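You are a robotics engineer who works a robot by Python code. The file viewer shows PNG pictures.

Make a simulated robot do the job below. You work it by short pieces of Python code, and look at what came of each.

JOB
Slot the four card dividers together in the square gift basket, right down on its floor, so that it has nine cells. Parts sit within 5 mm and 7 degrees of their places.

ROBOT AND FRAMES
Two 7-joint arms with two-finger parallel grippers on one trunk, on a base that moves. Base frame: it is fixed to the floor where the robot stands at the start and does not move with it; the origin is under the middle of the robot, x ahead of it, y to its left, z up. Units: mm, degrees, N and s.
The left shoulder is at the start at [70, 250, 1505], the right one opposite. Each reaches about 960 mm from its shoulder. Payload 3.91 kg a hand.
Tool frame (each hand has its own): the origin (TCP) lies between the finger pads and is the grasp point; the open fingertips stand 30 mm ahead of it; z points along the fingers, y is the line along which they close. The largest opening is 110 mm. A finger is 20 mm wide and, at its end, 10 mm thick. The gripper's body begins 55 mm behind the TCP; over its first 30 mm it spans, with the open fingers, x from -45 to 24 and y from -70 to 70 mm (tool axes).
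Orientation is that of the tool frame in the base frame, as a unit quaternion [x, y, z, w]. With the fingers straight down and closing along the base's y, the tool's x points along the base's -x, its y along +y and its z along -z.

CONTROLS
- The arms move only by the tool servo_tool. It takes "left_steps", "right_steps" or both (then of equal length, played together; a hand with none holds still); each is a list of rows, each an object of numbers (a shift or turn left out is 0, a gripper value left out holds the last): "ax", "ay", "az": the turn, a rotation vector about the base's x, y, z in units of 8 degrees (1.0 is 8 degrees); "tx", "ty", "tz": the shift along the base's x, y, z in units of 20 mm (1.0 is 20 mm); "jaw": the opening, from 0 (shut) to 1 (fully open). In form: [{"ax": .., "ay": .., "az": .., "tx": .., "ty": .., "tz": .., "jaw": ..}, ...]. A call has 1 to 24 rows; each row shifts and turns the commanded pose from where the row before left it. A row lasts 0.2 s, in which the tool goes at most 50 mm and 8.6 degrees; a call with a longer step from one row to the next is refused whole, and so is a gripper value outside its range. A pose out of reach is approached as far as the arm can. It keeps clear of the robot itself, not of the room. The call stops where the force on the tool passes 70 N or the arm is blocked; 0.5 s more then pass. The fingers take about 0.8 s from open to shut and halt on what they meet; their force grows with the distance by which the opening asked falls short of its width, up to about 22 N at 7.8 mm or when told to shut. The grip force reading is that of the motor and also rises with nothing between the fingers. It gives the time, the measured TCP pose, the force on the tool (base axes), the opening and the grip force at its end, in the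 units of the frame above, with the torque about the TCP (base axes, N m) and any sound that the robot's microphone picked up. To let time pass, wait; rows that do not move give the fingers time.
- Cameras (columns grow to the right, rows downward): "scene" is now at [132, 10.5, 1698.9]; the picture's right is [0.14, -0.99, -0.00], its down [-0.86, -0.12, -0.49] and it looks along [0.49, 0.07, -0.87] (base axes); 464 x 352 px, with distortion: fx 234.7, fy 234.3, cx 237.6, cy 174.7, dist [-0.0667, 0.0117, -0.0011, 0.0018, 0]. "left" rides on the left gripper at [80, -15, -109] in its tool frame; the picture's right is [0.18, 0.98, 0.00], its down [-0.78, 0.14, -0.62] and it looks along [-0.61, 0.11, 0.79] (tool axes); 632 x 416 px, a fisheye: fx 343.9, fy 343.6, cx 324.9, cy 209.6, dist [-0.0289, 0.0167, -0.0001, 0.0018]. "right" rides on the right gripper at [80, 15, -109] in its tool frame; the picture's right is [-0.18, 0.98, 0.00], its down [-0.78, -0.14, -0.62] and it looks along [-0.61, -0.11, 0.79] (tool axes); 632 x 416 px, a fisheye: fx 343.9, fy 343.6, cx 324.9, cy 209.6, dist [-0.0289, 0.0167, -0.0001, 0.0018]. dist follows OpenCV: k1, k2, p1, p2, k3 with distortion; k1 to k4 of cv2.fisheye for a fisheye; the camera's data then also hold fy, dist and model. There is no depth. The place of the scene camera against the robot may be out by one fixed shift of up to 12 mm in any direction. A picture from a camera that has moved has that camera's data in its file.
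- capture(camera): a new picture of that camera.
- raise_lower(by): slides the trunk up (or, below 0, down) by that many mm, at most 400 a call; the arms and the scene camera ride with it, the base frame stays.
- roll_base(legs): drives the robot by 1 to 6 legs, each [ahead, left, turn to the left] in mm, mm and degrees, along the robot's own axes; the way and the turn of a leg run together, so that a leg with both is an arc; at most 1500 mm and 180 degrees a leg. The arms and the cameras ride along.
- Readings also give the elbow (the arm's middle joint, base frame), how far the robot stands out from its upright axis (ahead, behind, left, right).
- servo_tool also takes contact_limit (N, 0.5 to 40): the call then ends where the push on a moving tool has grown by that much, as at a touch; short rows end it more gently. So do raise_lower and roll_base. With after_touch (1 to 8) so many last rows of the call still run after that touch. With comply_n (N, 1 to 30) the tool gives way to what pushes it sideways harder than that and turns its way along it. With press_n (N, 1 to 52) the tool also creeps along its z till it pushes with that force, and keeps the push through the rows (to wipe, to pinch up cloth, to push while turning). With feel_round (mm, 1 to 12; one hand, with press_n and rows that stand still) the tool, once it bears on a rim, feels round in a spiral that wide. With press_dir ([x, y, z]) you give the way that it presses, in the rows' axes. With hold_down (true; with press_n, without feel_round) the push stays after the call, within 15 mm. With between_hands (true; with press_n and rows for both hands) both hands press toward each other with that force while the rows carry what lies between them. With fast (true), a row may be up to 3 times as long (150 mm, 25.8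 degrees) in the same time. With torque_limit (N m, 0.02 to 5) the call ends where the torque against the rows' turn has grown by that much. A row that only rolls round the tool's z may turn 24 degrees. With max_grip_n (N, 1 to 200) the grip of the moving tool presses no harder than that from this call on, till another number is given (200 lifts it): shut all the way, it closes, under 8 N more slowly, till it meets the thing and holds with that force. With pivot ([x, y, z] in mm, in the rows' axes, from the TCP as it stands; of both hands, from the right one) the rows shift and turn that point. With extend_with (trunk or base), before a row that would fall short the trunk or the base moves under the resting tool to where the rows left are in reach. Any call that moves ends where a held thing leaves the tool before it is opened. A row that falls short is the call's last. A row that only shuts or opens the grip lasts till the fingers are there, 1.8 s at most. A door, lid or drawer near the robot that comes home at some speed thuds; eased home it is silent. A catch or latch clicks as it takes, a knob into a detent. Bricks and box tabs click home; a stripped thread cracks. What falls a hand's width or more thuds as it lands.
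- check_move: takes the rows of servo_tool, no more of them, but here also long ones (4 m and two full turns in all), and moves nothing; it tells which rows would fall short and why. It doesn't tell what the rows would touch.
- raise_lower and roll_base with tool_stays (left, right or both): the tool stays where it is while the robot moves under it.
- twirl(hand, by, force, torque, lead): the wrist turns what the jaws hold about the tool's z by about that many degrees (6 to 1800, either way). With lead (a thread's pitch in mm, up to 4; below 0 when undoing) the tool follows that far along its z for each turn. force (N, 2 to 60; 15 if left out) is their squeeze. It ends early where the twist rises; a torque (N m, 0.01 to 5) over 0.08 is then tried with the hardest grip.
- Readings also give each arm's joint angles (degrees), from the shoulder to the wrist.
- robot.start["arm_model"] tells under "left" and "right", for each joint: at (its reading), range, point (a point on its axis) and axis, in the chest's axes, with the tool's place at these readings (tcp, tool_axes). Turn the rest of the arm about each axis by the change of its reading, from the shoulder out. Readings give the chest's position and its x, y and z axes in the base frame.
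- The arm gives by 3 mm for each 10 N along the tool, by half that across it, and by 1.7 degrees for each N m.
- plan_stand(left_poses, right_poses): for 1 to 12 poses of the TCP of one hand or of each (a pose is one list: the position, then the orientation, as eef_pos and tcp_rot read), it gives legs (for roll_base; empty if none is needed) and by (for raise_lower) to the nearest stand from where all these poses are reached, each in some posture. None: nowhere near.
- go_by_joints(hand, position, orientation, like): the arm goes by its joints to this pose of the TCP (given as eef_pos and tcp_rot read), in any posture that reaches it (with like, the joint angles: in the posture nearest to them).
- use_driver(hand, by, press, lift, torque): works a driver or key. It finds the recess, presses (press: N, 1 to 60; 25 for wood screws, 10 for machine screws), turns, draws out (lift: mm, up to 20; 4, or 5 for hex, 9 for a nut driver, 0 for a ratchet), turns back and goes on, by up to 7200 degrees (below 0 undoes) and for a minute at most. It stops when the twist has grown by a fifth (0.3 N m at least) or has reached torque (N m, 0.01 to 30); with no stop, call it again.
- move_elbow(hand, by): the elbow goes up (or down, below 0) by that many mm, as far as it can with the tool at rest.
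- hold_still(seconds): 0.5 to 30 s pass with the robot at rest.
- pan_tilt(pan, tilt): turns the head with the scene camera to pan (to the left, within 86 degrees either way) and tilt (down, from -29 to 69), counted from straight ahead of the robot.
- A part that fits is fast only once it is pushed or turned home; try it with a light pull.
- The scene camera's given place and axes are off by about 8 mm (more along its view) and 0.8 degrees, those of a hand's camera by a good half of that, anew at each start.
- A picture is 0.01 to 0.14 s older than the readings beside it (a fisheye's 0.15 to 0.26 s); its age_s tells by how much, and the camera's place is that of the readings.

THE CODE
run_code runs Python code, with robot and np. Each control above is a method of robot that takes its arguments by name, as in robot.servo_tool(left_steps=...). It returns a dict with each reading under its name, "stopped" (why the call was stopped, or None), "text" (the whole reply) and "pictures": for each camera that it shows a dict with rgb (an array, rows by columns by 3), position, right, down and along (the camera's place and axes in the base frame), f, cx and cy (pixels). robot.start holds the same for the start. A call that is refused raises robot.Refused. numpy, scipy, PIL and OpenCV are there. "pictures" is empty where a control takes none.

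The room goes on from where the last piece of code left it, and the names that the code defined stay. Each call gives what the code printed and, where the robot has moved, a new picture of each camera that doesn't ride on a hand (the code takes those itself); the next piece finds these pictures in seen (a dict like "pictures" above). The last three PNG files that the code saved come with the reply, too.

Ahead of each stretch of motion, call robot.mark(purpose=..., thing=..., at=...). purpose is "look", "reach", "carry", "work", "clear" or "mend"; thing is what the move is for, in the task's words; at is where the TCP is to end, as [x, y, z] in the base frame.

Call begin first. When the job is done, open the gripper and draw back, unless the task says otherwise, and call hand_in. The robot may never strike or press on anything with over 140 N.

Request:
begin()

```text
The code runs in /workdir/runs/start0.
clock: 0.0
left_eef_pos: [618.7, 189.5, 1141.3]
left_tcp_rot: [0.0, 1.0, 0.0, -0.001]
left_contact_force: [-0.3, 0.8, -0.5]
left_moment: [0.01, 0.02, -0.03]
left_gripper_width: 109.9
left_finger_force: 0.1
left_joint angles: [55.2, 33.4, -64.0, 89.6, 61.3, -94.2, 48.5]
left_elbow: [358.9, 455.0, 1317.5]
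right_eef_pos: [418.5, -274.9, 1056.4]
right_tcp_rot: [-0.001, 1.0, -0.001, -0.001]
right_contact_force: [-0.7, 0.1, -0.2]
right_moment: [0.02, 0.03, -0.01]
right_gripper_width: 110.3
right_finger_force: 0.0
right_joint angles: [1.0, 29.0, -17.3, 118.2, 29.4, -107.4, 28.7]
right_elbow: [95.1, -438.4, 1152.5]
trunk travel left (down, up): [-940.0, 0.0]
robot x, y, heading: [-1.6, -2.0, -0.1]
stands out: [675.0, 290.0, 540.0, 519.0]
chest position: [5.8, -0.6, 1505.7]
chest axes: [[1.0, 0.0, -0.0032], [0.0, 1.0, 0.0001], [0.0032, -0.0001, 1.0]]
head pan, tilt: [8.0, 60.4]
at 0 s; pictures: scene
```

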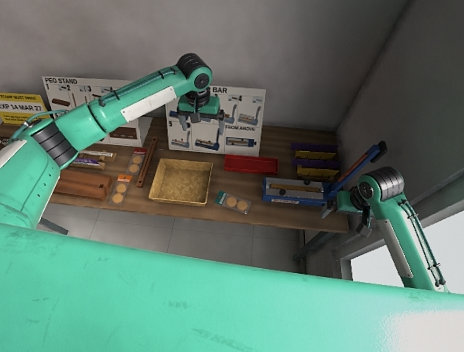

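```python
from PIL import Image
import cv2, json
print(robot.start.keys())
def save(p,name,scale=1):
    im=Image.fromarray(p['rgb'])
    if scale!=1: im=im.resize((int(im.width*scale),int(im.height*scale)),Image.LANCZOS)
    im.save(name)
pics={}
for c in ['scene','left','right']:
    r=robot.capture(camera=c)
    p=r['pictures'][c]; pics[c]=p
    print(c,{k:v for k,v in p.items() if k!='rgb'})
    save(p,f'{c}0.png',3 if c=='scene' else 2)
print(r['text'])
print(robot.start['arm_model'])
```

```text
dict_keys(['stopped', 'text', 'clock', 'left_eef_pos', 'left_tcp_rot', 'left_contact_force', 'left_moment', 'left_gripper_width', 'left_finger_force', 'left_joint angles', 'left_elbow', 'right_eef_pos', 'right_tcp_rot', 'right_contact_force', 'right_moment', 'right_gripper_width', 'right_finger_force', 'right_joint angles', 'right_elbow', 'trunk travel left (down, up)', 'robot x, y, heading', 'stands out', 'chest position', 'chest axes', 'head pan, tilt', 'pictures', 'arm_model'])
scene {'position': array([ 132. ,   10.5, 1698.9]), 'right': array([ 1.384e-01, -9.904e-01, -5.000e-04]), 'down': array([-0.8623, -0.1203, -0.4919]), 'along': array([ 0.4871,  0.0686, -0.8707]), 'f': 234.7, 'cx': 237.6, 'cy': 174.7, 'fy': 234.3, 'dist': array([-0.0667,  0.0117, -0.0011,  0.0018,  0.    ]), 'model': 'radial', 'age_s': 0.017}
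left {'position': array([ 540.2,  174.5, 1251.5]), 'right': array([-0.1774,  0.9841,  0.0018]), 'down': array([0.7767, 0.1389, 0.6143]), 'along': array([ 0.6043,  0.1104, -0.789 ]), 'f': 343.9, 'cx': 324.9, 'cy': 209.6, 'fy': 343.6, 'dist': array([-0.0289,  0.0167, -0.0001,  0.0018]), 'model': 'fisheye', 'age_s': 0.239}
right {'position': array([ 338.3, -259.6, 1163.9]), 'right': array([0.1771, 0.9842, 0.0015]), 'down': array([ 0.7767, -0.1406,  0.614 ]), 'along': array([ 0.6045, -0.1076, -0.7893]), 'f': 343.9, 'cx': 324.9, 'cy': 209.6, 'fy': 343.6, 'dist': array([-0.0289,  0.0167, -0.0001,  0.0018]), 'model': 'fisheye', 'age_s': 0.219}
taken
{'left': {'at': [55.16, 33.36, -64.02, 89.62, 61.29, -94.17, 48.51], 'range': [[-66.0, 170.0], [-23.0, 147.0], [-147.0, 147.0], [2.0, 144.0], [-164.0, 164.0], [-115.0, 115.0], [-172.0, 172.0]], 'point': [[65.2, 174.6, 0.5], [65.2, 250.2, 0.5], [147.6, 316.1, -56.5], [353.1, 455.1, -187.9], [445.0, 377.7, -188.4], [611.1, 189.8, -169.2], [611.4, 189.8, -224.2]], 'axis': [[0.0, -1.0, 0.0001], [0.5686, 0.0001, 0.8226], [-0.6871, -0.5499, 0.4749], [-0.3129, -0.366, -0.8764], [-0.6603, 0.7471, -0.0762], [-0.7491, -0.6625, -0.004], [-0.0054, 0.0001, 1.0]], 'slides': [False, False, False, False, False, False, False], 'tcp': [612.1, 189.8, -359.2], 'tool_axes': [[-1.0, 0.0001, -0.0054], [0.0001, 1.0, -0.0001], [0.0054, -0.0001, -1.0]]}, 'right': {'at': [1.04, 29.03, -17.27, 118.2, 29.39, -107.44, 28.71], 'range': [[-66.0, 170.0], [-23.0, 147.0], [-147.0, 147.0], [2.0, 144.0], [-164.0, 164.0], [-115.0, 115.0], [-172.0, 172.0]], 'point': [[65.2, -174.2, 0.6], [65.2, -249.8, 0.6], [67.4, -308.1, -104.3], [91.8, -438.8, -351.5], [200.1, -390.7, -332.1], [410.2, -275.4, -255.6], [410.5, -275.4, -310.6]], 'axis': [[0.0, -1.0, 0.0001], [-0.9998, 0.0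, -0.0213], [0.0186, -0.4854, -0.8741], [0.2869, -0.8349, 0.4698], [0.8353, 0.4582, 0.304], [0.4802, -0.8772, 0.0026], [0.0051, -0.0001, -1.0]], 'slides': [False, False, False, False, False, False, False], 'tcp': [411.2, -275.4, -445.6], 'tool_axes': [[-1.0, 0.0002, -0.0051], [0.0002, 1.0, -0.0001], [0.0051, -0.0001, -1.0]]}}
at 0 s; pictures: scene0.png, left0.png, right0.png
```

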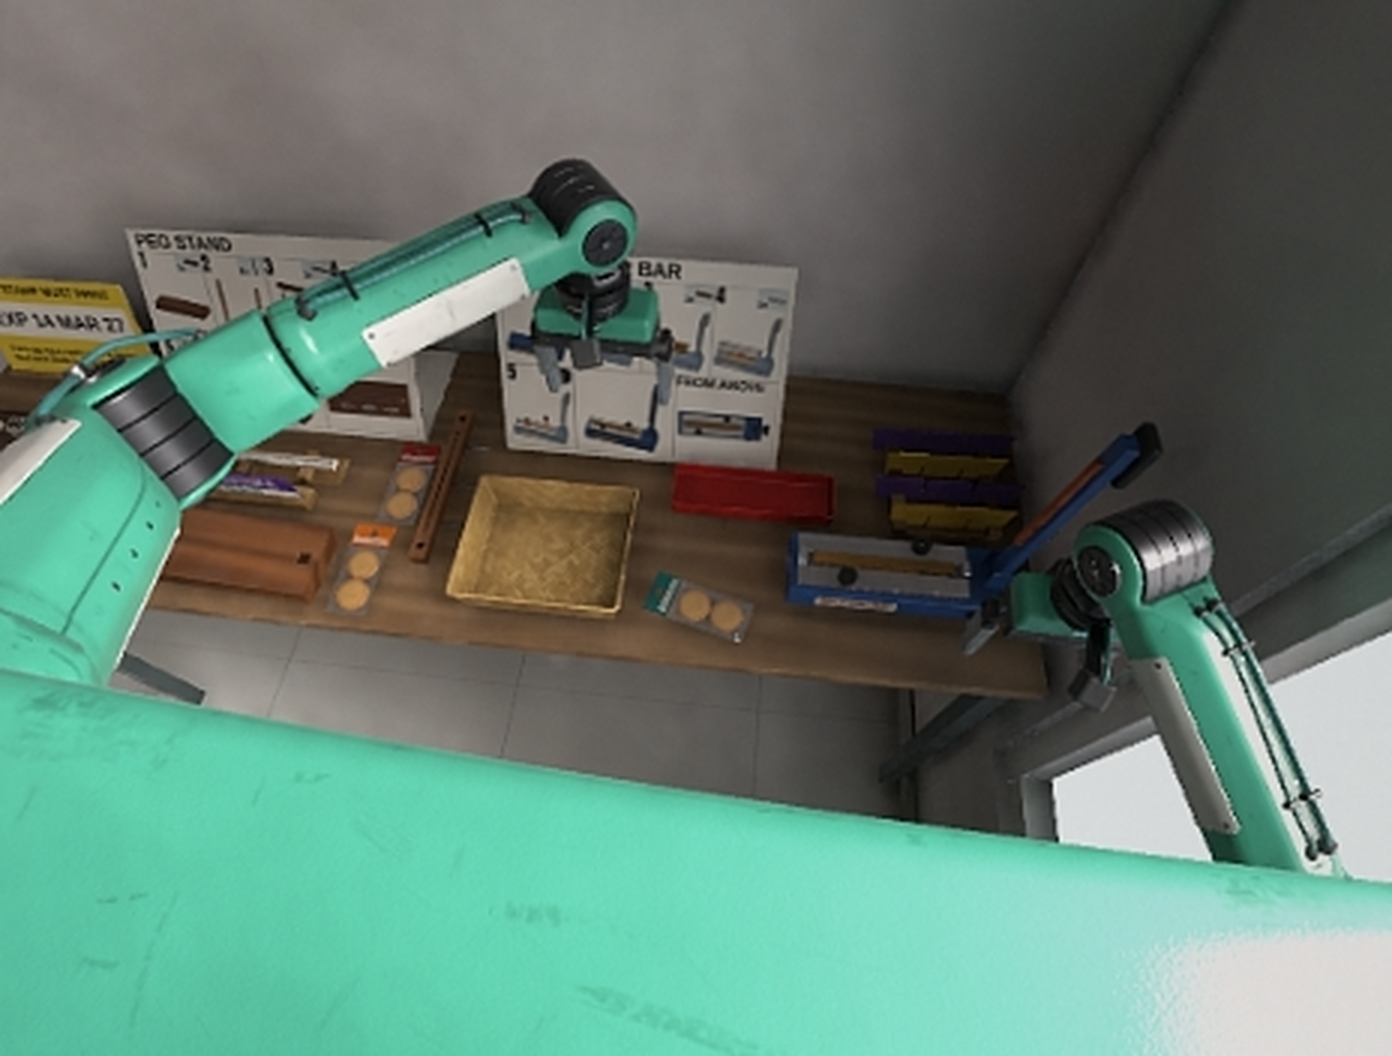

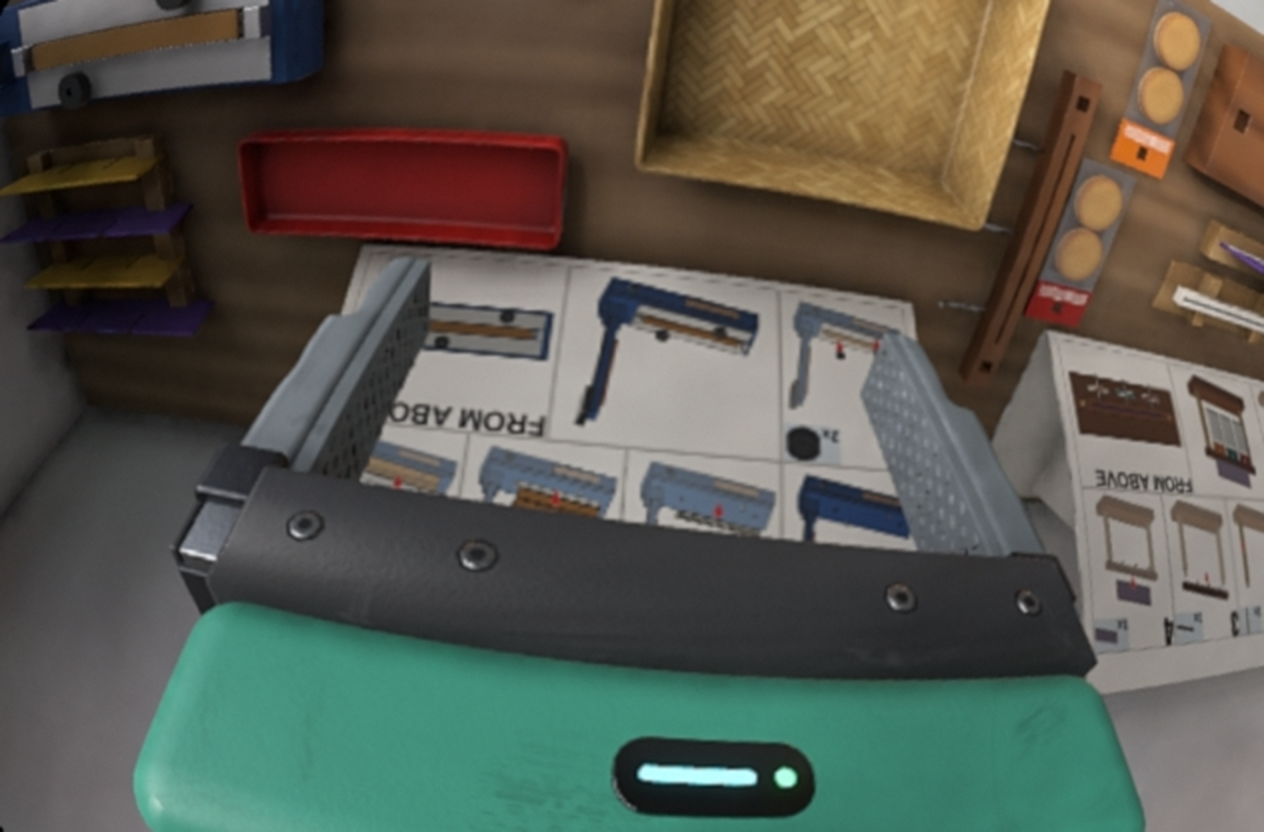

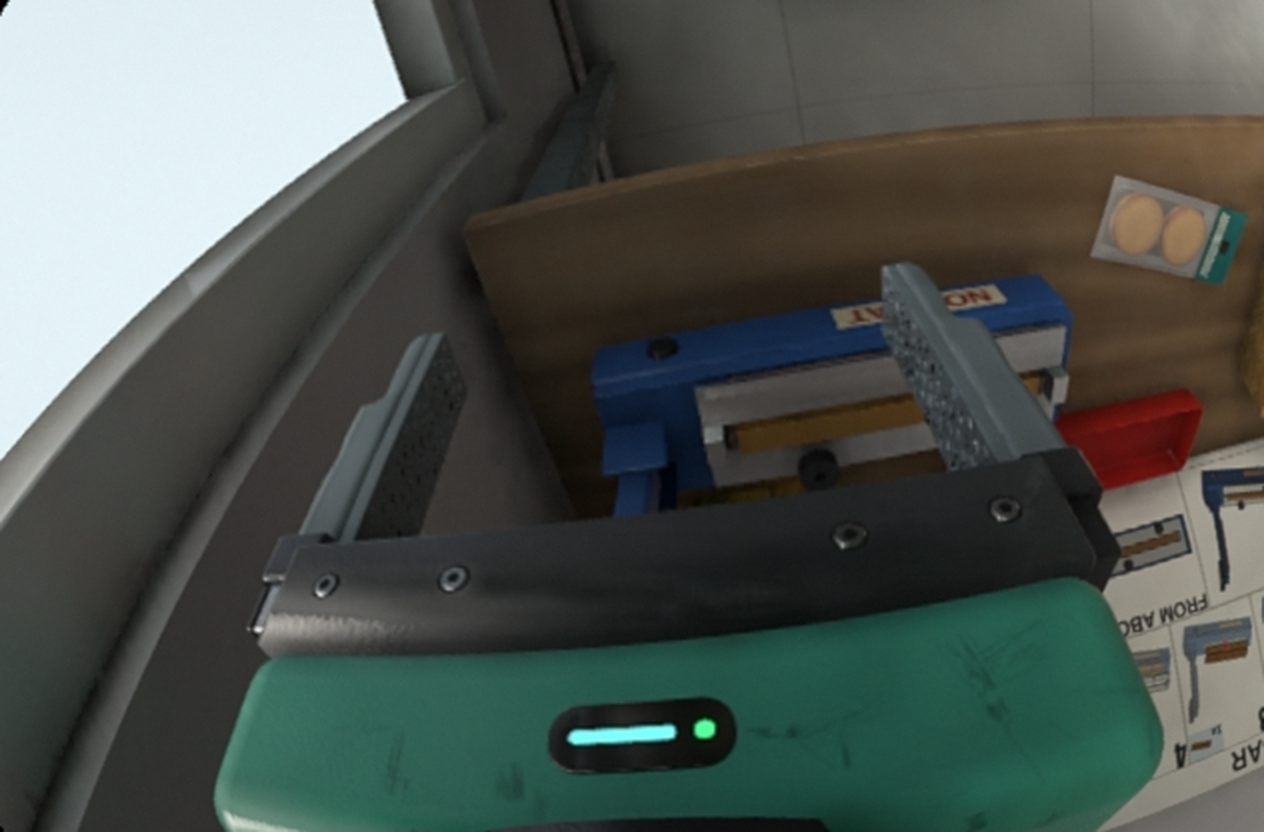

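```python
from scipy.spatial.transform import Rotation as Rot
def Kof(p): return np.array([[p['f'],0,p['cx']],[0,p['fy'],p['cy']],[0,0,1.]])
def Rof(p):
    R=np.stack([p['right'],p['down'],p['along']],1); u,s,v=np.linalg.svd(R); return u@v
def ray(p,uv):
    uv=np.array(uv,float).reshape(-1,1,2)
    if p['model']=='fisheye':
        x=(uv[:,0,0]-p['cx'])/p['f']; y=(uv[:,0,1]-p['cy'])/p['fy']; td=np.hypot(x,y); t=td.copy(); k=p['dist']
        for i in range(20): t=td/(1+k[0]*t**2+k[1]*t**4+k[2]*t**6+k[3]*t**8)
        s=np.sin(t)/np.maximum(td,1e-9); d=np.stack([x*s,y*s,np.cos(t)],1)
    else:
        n=cv2.undistortPoints(uv,Kof(p),np.array(p['dist'])).reshape(-1,2); d=np.c_[n,np.ones(len(n))]
    d=d@Rof(p).T
    return d/np.linalg.norm(d,axis=1,keepdims=True)
def proj(p,X):
    X=np.array(X,float).reshape(-1,3); c=(X-p['position'])@Rof(p)
    if p['model']=='fisheye':
        r=np.hypot(c[:,0],c[:,1]); t=np.arctan2(r,c[:,2]); k=p['dist']; td=t*(1+k[0]*t**2+k[1]*t**4+k[2]*t**6+k[3]*t**8)
        s=td/np.maximum(r,1e-9); return np.stack([p['cx']+p['f']*c[:,0]*s,p['cy']+p['fy']*c[:,1]*s],1)
    return cv2.projectPoints(c,np.zeros(3),np.zeros(3),Kof(p),np.array(p['dist']))[0].reshape(-1,2)
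def onz(p,uv,z):
    d=ray(p,uv); t=(z-p['position'][2])/d[:,2]; return p['position']+d*t[:,None]
def tri(obs):
    A=np.zeros((3,3));b=np.zeros(3)
    for p,uv in obs:
        d=ray(p,uv)[0]; M=np.eye(3)-np.outer(d,d); A+=M; b+=M@p['position']
    X=np.linalg.solve(A,b)
    return X.round(1),[ (proj(p,X)[0]-uv).round(1) for p,uv in obs]
def crop(p,x0,y0,x1,y1,s,name,gain=1,grid=10,gamma=1):
    a=p['rgb'] if isinstance(p,dict) else p
    a=a[y0:y1,x0:x1].astype(float)/255
    a=(np.clip(a*gain,0,1)**gamma*255).astype(np.uint8)
    a=cv2.resize(a,None,fx=s,fy=s,interpolation=cv2.INTER_CUBIC)
    if grid:
        for x in range((x0//grid+1)*grid,x1,grid):
            X=int((x-x0+.5)*s); cv2.line(a,(X,0),(X,8),(255,255,255),1); cv2.putText(a,str(x),(X-12,20),0,.38,(255,255,255),1)
        for y in range((y0//grid+1)*grid,y1,grid):
            Y=int((y-y0+.5)*s); cv2.line(a,(0,Y),(8,Y),(255,255,255),1); cv2.putText(a,str(y),(10,Y+4),0,.38,(255,255,255),1)
    Image.fromarray(a).save(name); return a
crop(pics['scene'],250,125,400,240,9,'a.png',gain=1.5,gamma=.8)
crop(pics['left'],0,40,130,190,8,'b.png',gain=1.7,gamma=.8)
crop(pics['scene'],130,140,240,220,12,'c.png',gain=1.2)
```

```text
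at 0 s; pictures: a.png, b.png, c.png
```

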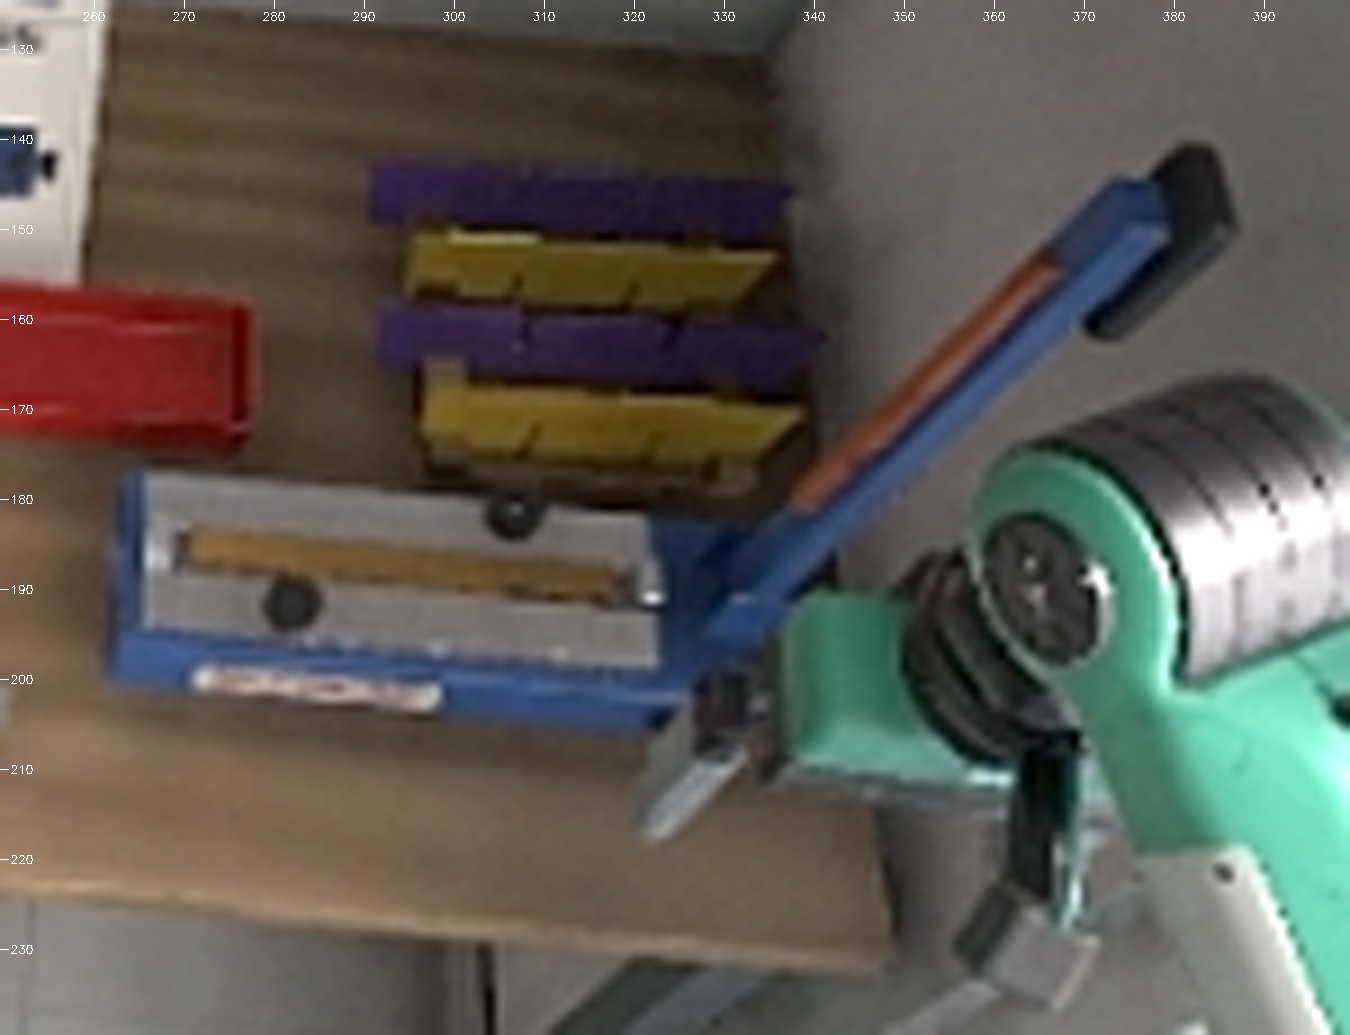

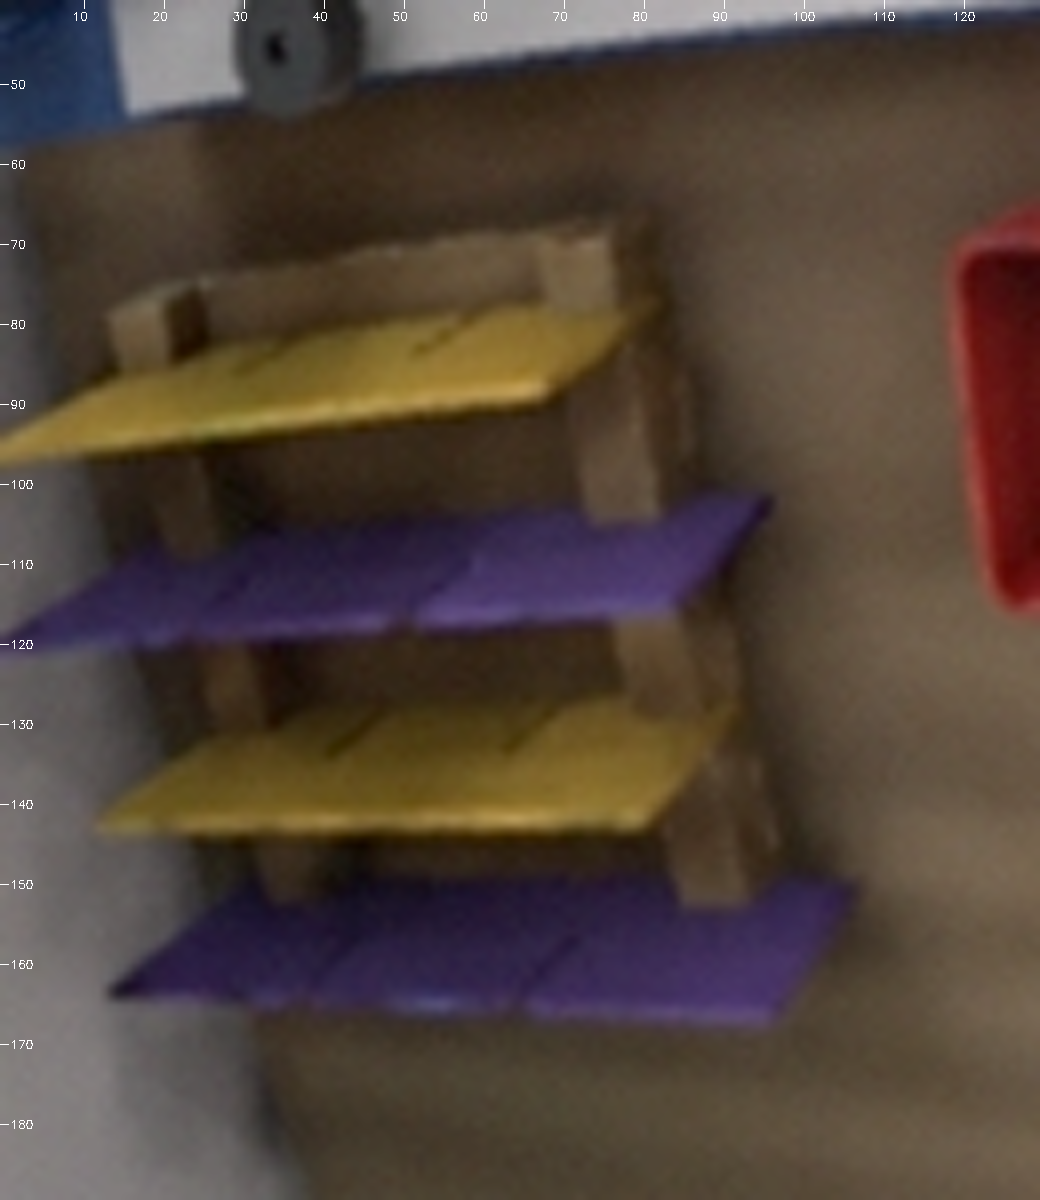

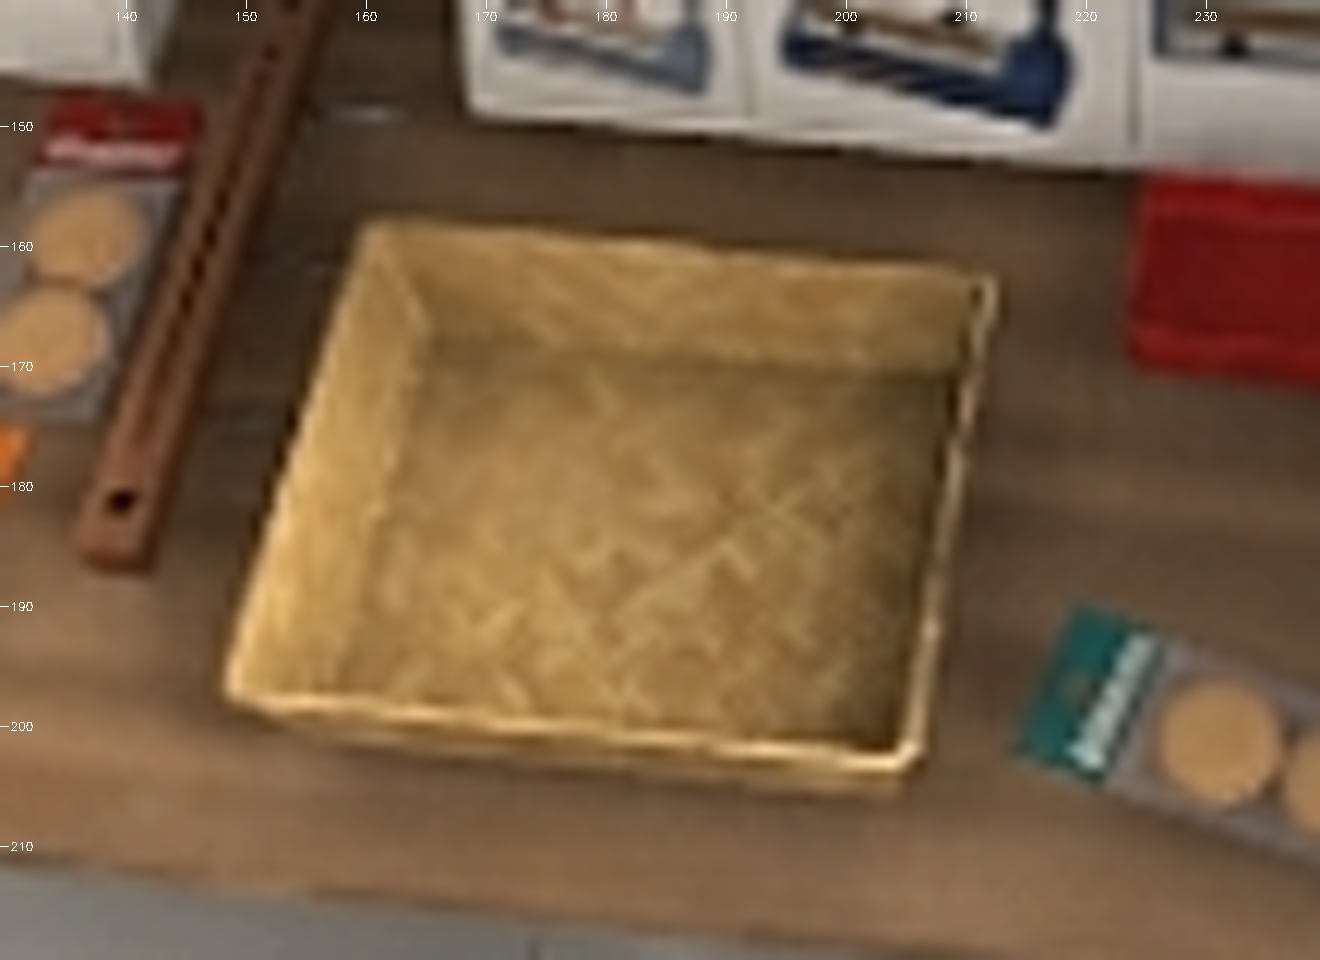

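```python
S,L,Rr=pics['scene'],pics['left'],pics['right']
pts={
'Y1 top left':[(S,(296.8,167)),(L,(68.5,88.5))],
'P1 top left':[(S,(291.7,158)),(L,(84,115.5))],
'P1 top right':[(S,(341.5,161.5)),(L,(-1,120.5))],
'Y2 top left':[(S,(295.5,150.3)),(L,(80,142.3))],
'Y2 top right':[(S,(336.5,152.6)),(L,(11.5,142.7))],
'P2 top left':[(S,(290.7,142.5)),(L,(96,166.7))],
'P2 top right':[(S,(338.5,145.3)),(L,(13,163.5))],
'P2 bot left':[(S,(290.5,149.2)),(L,(107,150.3))],
'P1 bot left':[(S,(291.5,165)),(L,(96.5,101.5))],
'basket far right':[(S,(212.2,162.3)),(L,(319.5,83))],
'basket far left':[(S,(160,158)),(L,(492,114))],
'knob far':[(S,(306.5,181.5)),(L,(34,45.5)),(Rr,(409,235))],
'table corner':[(S,(349,231.5)),(Rr,(232,113))],
'cookie1':[(S,(231,201.3)),(Rr,(592,118))],
}
for k,v in pts.items(): print(k,*tri(v))
crop(L,300,0,560,130,5,'a.png',grid=20)
crop(Rr,260,110,632,290,4,'b.png',gain=1.6,gamma=.8,grid=20)
```

```text
Y1 top left [ 688.3 -169.8  847.8] [array([ 0.7, -1.5]), array([ 2.2, -4.4])]
P1 top left [ 731.2 -146.4  847.8] [array([ 0.6, -1.4]), array([ 1.8, -4.2])]
P1 top right [ 747.2 -365.2  845.2] [array([ 0.6, -1.7]), array([ 1.4, -4.3])]
Y2 top left [ 774.8 -161.5  850.5] [array([ 0.5, -1.7]), array([ 1.6, -4.9])]
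Y2 top right [ 792.2 -346.1  844.6] [array([ 0.5, -1.6]), array([ 1.1, -3.9])]
P2 top left [ 817.  -139.   849.3] [array([ 0.4, -1.8]), array([ 1.3, -5.1])]
P2 top right [ 834.5 -357.3  847.1] [array([ 0.4, -1.8]), array([ 0.9, -4.5])]
P2 bot left [ 818.9 -148.8  795.6] [array([ 0.5, -1.6]), array([ 1.4, -4.4])]
P1 bot left [ 730.  -156.6  795.2] [array([ 0.7, -1.5]), array([ 2.1, -4.2])]
basket far right [661.8 193.6 837.7] [array([ 0.7, -0.3]), array([ 2.5, -0.9])]
basket far left [651.5 431.7 835.9] [array([0., 0.]), array([0., 0.])]
knob far [ 613.5 -207.7  871.6] [array([ 1.5, -2.4]), array([ 2.9, -5.3]), array([ 1.1, -2.3])]
table corner [ 460.8 -401.3  767.8] [array([-0.2, -2.1]), array([-2.2, -6.3])]
cookie1 [516.6  90.7 795.3] [array([ 0.5, -1.9]), array([ 0. , -5.8])]
at 0 s; pictures: a.png, b.png
```

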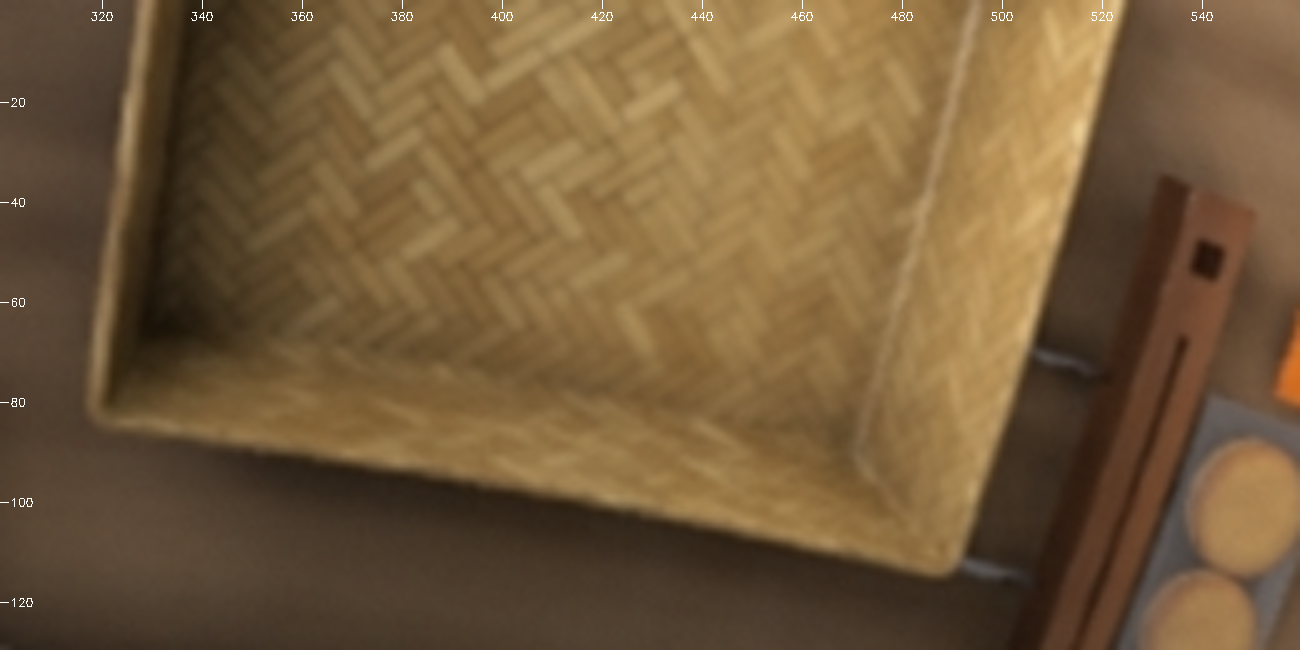

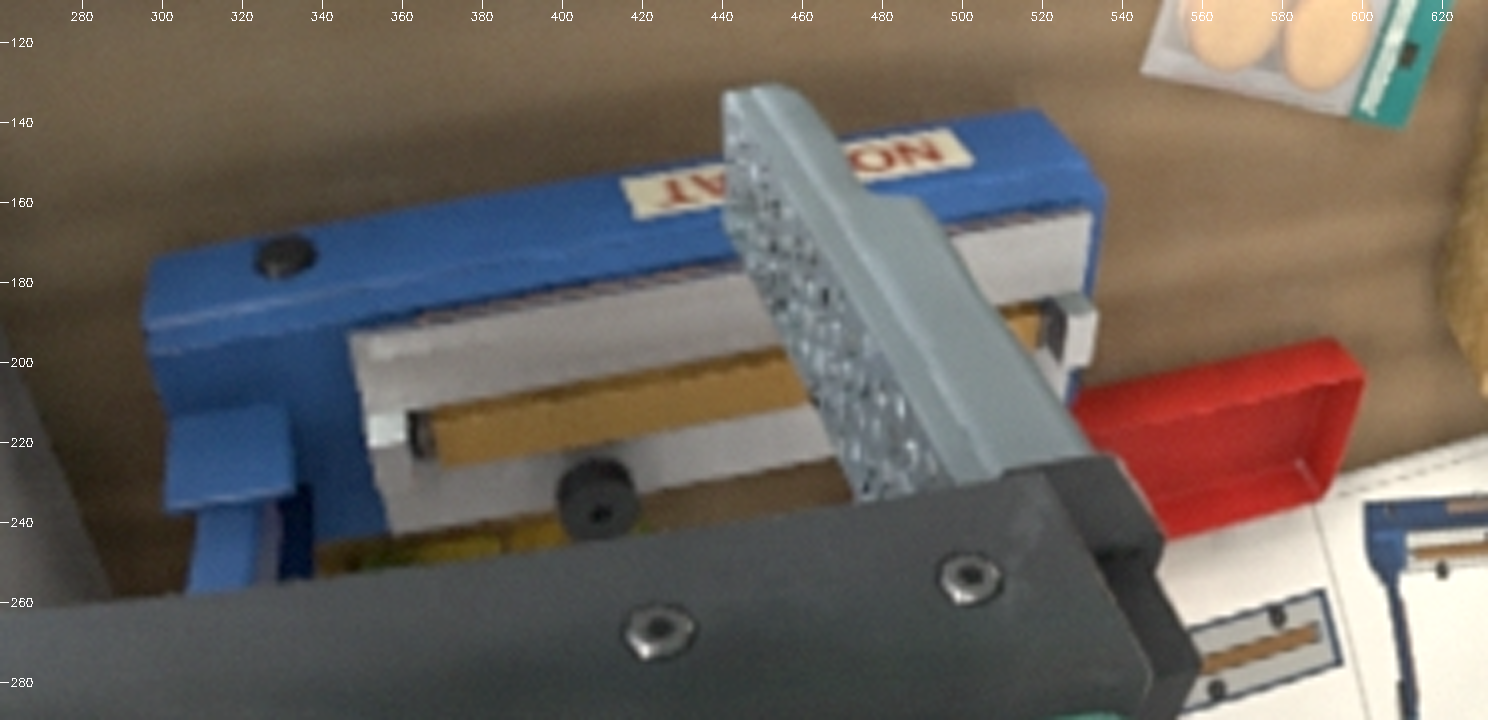

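```python
print('basket rim',onz(S,[(160,158),(212.2,162.3),(205.8,203.5),(148.5,197.2)],837).round(0))
print('table',onz(S,[(349,231.5),(335,131),(130,211.5),(262,126)],780).round(0))
print('sealer top',onz(S,[(263,177),(262,196),(327,201),(333,183)],850).round(0))
print('sealer (R)',onz(Rr,[(296,192),(535,157),(310,258),(302,237)],850).round(0))
for x in (560,580,600):
    for uv in [(373,144.5),(383,140.5),(387,149),(329,195),(373,162)]:
        d=ray(S,uv)[0]; t=(x-S['position'][0])/d[0]; print(x,uv,(S['position']+t*d).round(0))
print('board', onz(S,[(169,149),(259,156)],780).round(0))
for x in (760,800,850):
    for uv in [(265.5,89.5)]:
        d=ray(S,uv)[0]; t=(x-S['position'][0])/d[0]; print(x,uv,(S['position']+t*d).round(0))
print('tray',onz(S,[(224.5,154.5),(277.5,158),(277.5,173),(224,168)],810).round(0))
help(robot.check_move)
print([m for m in dir(robot) if not m.startswith('_')])
```

```text
basket rim [[651. 431. 837.]
 [660. 197. 837.]
 [467. 185. 837.]
 [460. 421. 837.]]
table [[ 448. -396.  780.]
 [ 968. -372.  780.]
 [ 407.  506.  780.]
 [ 947.   -1.  780.]]
sealer top [[ 611.  -28.  850.]
 [ 524.  -32.  850.]
 [ 537. -288.  850.]
 [ 622. -316.  850.]]
sealer (R) [[ 548. -330.  850.]
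 [ 545.  -42.  850.]
 [ 654. -336.  850.]
 [ 616. -338.  850.]]
560 (373, 144.5) [ 560. -302. 1193.]
560 (383, 140.5) [ 560. -319. 1213.]
560 (387, 149) [ 560. -347. 1181.]
560 (329, 195) [ 560. -294.  859.]
560 (373, 162) [ 560. -342. 1112.]
580 (373, 144.5) [ 580. -317. 1169.]
580 (383, 140.5) [ 580. -334. 1191.]
580 (387, 149) [ 580. -364. 1156.]
580 (329, 195) [ 580. -308.  820.]
580 (373, 162) [ 580. -358. 1085.]
600 (373, 144.5) [ 600. -332. 1145.]
600 (383, 140.5) [ 600. -350. 1168.]
600 (387, 149) [ 600. -381. 1132.]
600 (329, 195) [ 600. -322.  781.]
600 (373, 162) [ 600. -375. 1058.]
board [[742. 431. 780.]
 [760.  -3. 780.]]
760 (265.5, 89.5) [ 760.    6. 1170.]
800 (265.5, 89.5) [ 800.    6. 1136.]
850 (265.5, 89.5) [ 850.    5. 1094.]
tray [[726. 155. 810.]
 [741. -87. 810.]
 [662. -91. 810.]
 [655. 145. 810.]]
Help on function call in module __main__:

call(**given)

['Refused', 'start']
at 0 s; pictures: none, as the robot has not moved
```

```python
for uv in [(410,0),(372,66),(337,128)]:
    d=ray(S,uv)[0]
    for x in (980,1050,1150,1300):
        t=(x-S['position'][0])/d[0]; print(uv,(S['position']+t*d).round(0))
def Rdown(yaw):
    return Rot.from_euler('z',yaw,degrees=True)*Rot.from_quat([0,1,0,0])
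def pose(p,yaw): return list(map(float,p))+list(map(float,Rdown(yaw).as_quat()))
P=[pose((825,-248,850),-86),pose((825,-248,950),-86),pose((695,-260,850),-86),pose((590,308,840),-88),pose((530,308,840),-88),pose((560,345,840),2),pose((560,270,840),2),pose((560,345,950),2)]
print(robot.plan_stand(right_poses=P)['text'])
print(robot.plan_stand(left_poses=P)['text'])
r=robot.check_move(right_steps=[{'tx':5,'ty':10,'az':-10}]); print(r)
am=robot.start['arm_model']
for h in ('left','right'):
    pt=np.array(am[h]['point']); print(np.linalg.norm(pt[3]-pt[1]),np.linalg.norm(pt[5]-pt[3]),np.linalg.norm(pt[5]-np.array(am[h]['tcp'])))
print('floor',onz(S,[(304,270),(294,260),(67,232)],0).round(0))
```

```text
(410, 0) [ 980. -393. 1379.]
(410, 0) [1050. -426. 1353.]
(410, 0) [1150. -474. 1315.]
(410, 0) [1300. -545. 1259.]
(372, 66) [ 980. -386. 1150.]
(372, 66) [1050. -418. 1104.]
(372, 66) [1150. -465. 1039.]
(372, 66) [1300. -535.  942.]
(337, 128) [ 980. -380.  790.]
(337, 128) [1050. -412.  715.]
(337, 128) [1150. -458.  608.]
(337, 128) [1300. -527.  447.]
legs: [[225.0, 150.0, 0.0]]
by: -200.0
legs: [[300.0, -75.0, 0.0], [0.0, 0.0, -15.0]]
by: -200.0
{'stopped': None, 'text': 'every row is in reach', 'every row is in reach': '', 'pictures': {}}
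400.455965119762 370.5371506340491 190.0026315607234
400.50339574091004 370.506315735643 190.00263156072342
floor [[ 401. -409.    0.]
 [ 459. -339.    0.]
 [ 407. 1358.   -0.]]
at 0 s; pictures: scene
```

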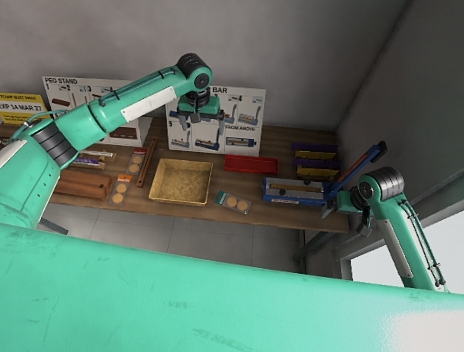

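```python
crop(S,270,0,464,310,4,'a.png',gain=1.8,gamma=.7,grid=20)
crop(Rr,0,0,340,300,4,'b.png',gain=1.8,gamma=.7,grid=20)
crop(S,0,60,200,260,6,'c.png',gain=1.3,gamma=.8,grid=20)
```

```text
at 0 s; pictures: a.png, b.png, c.png
```

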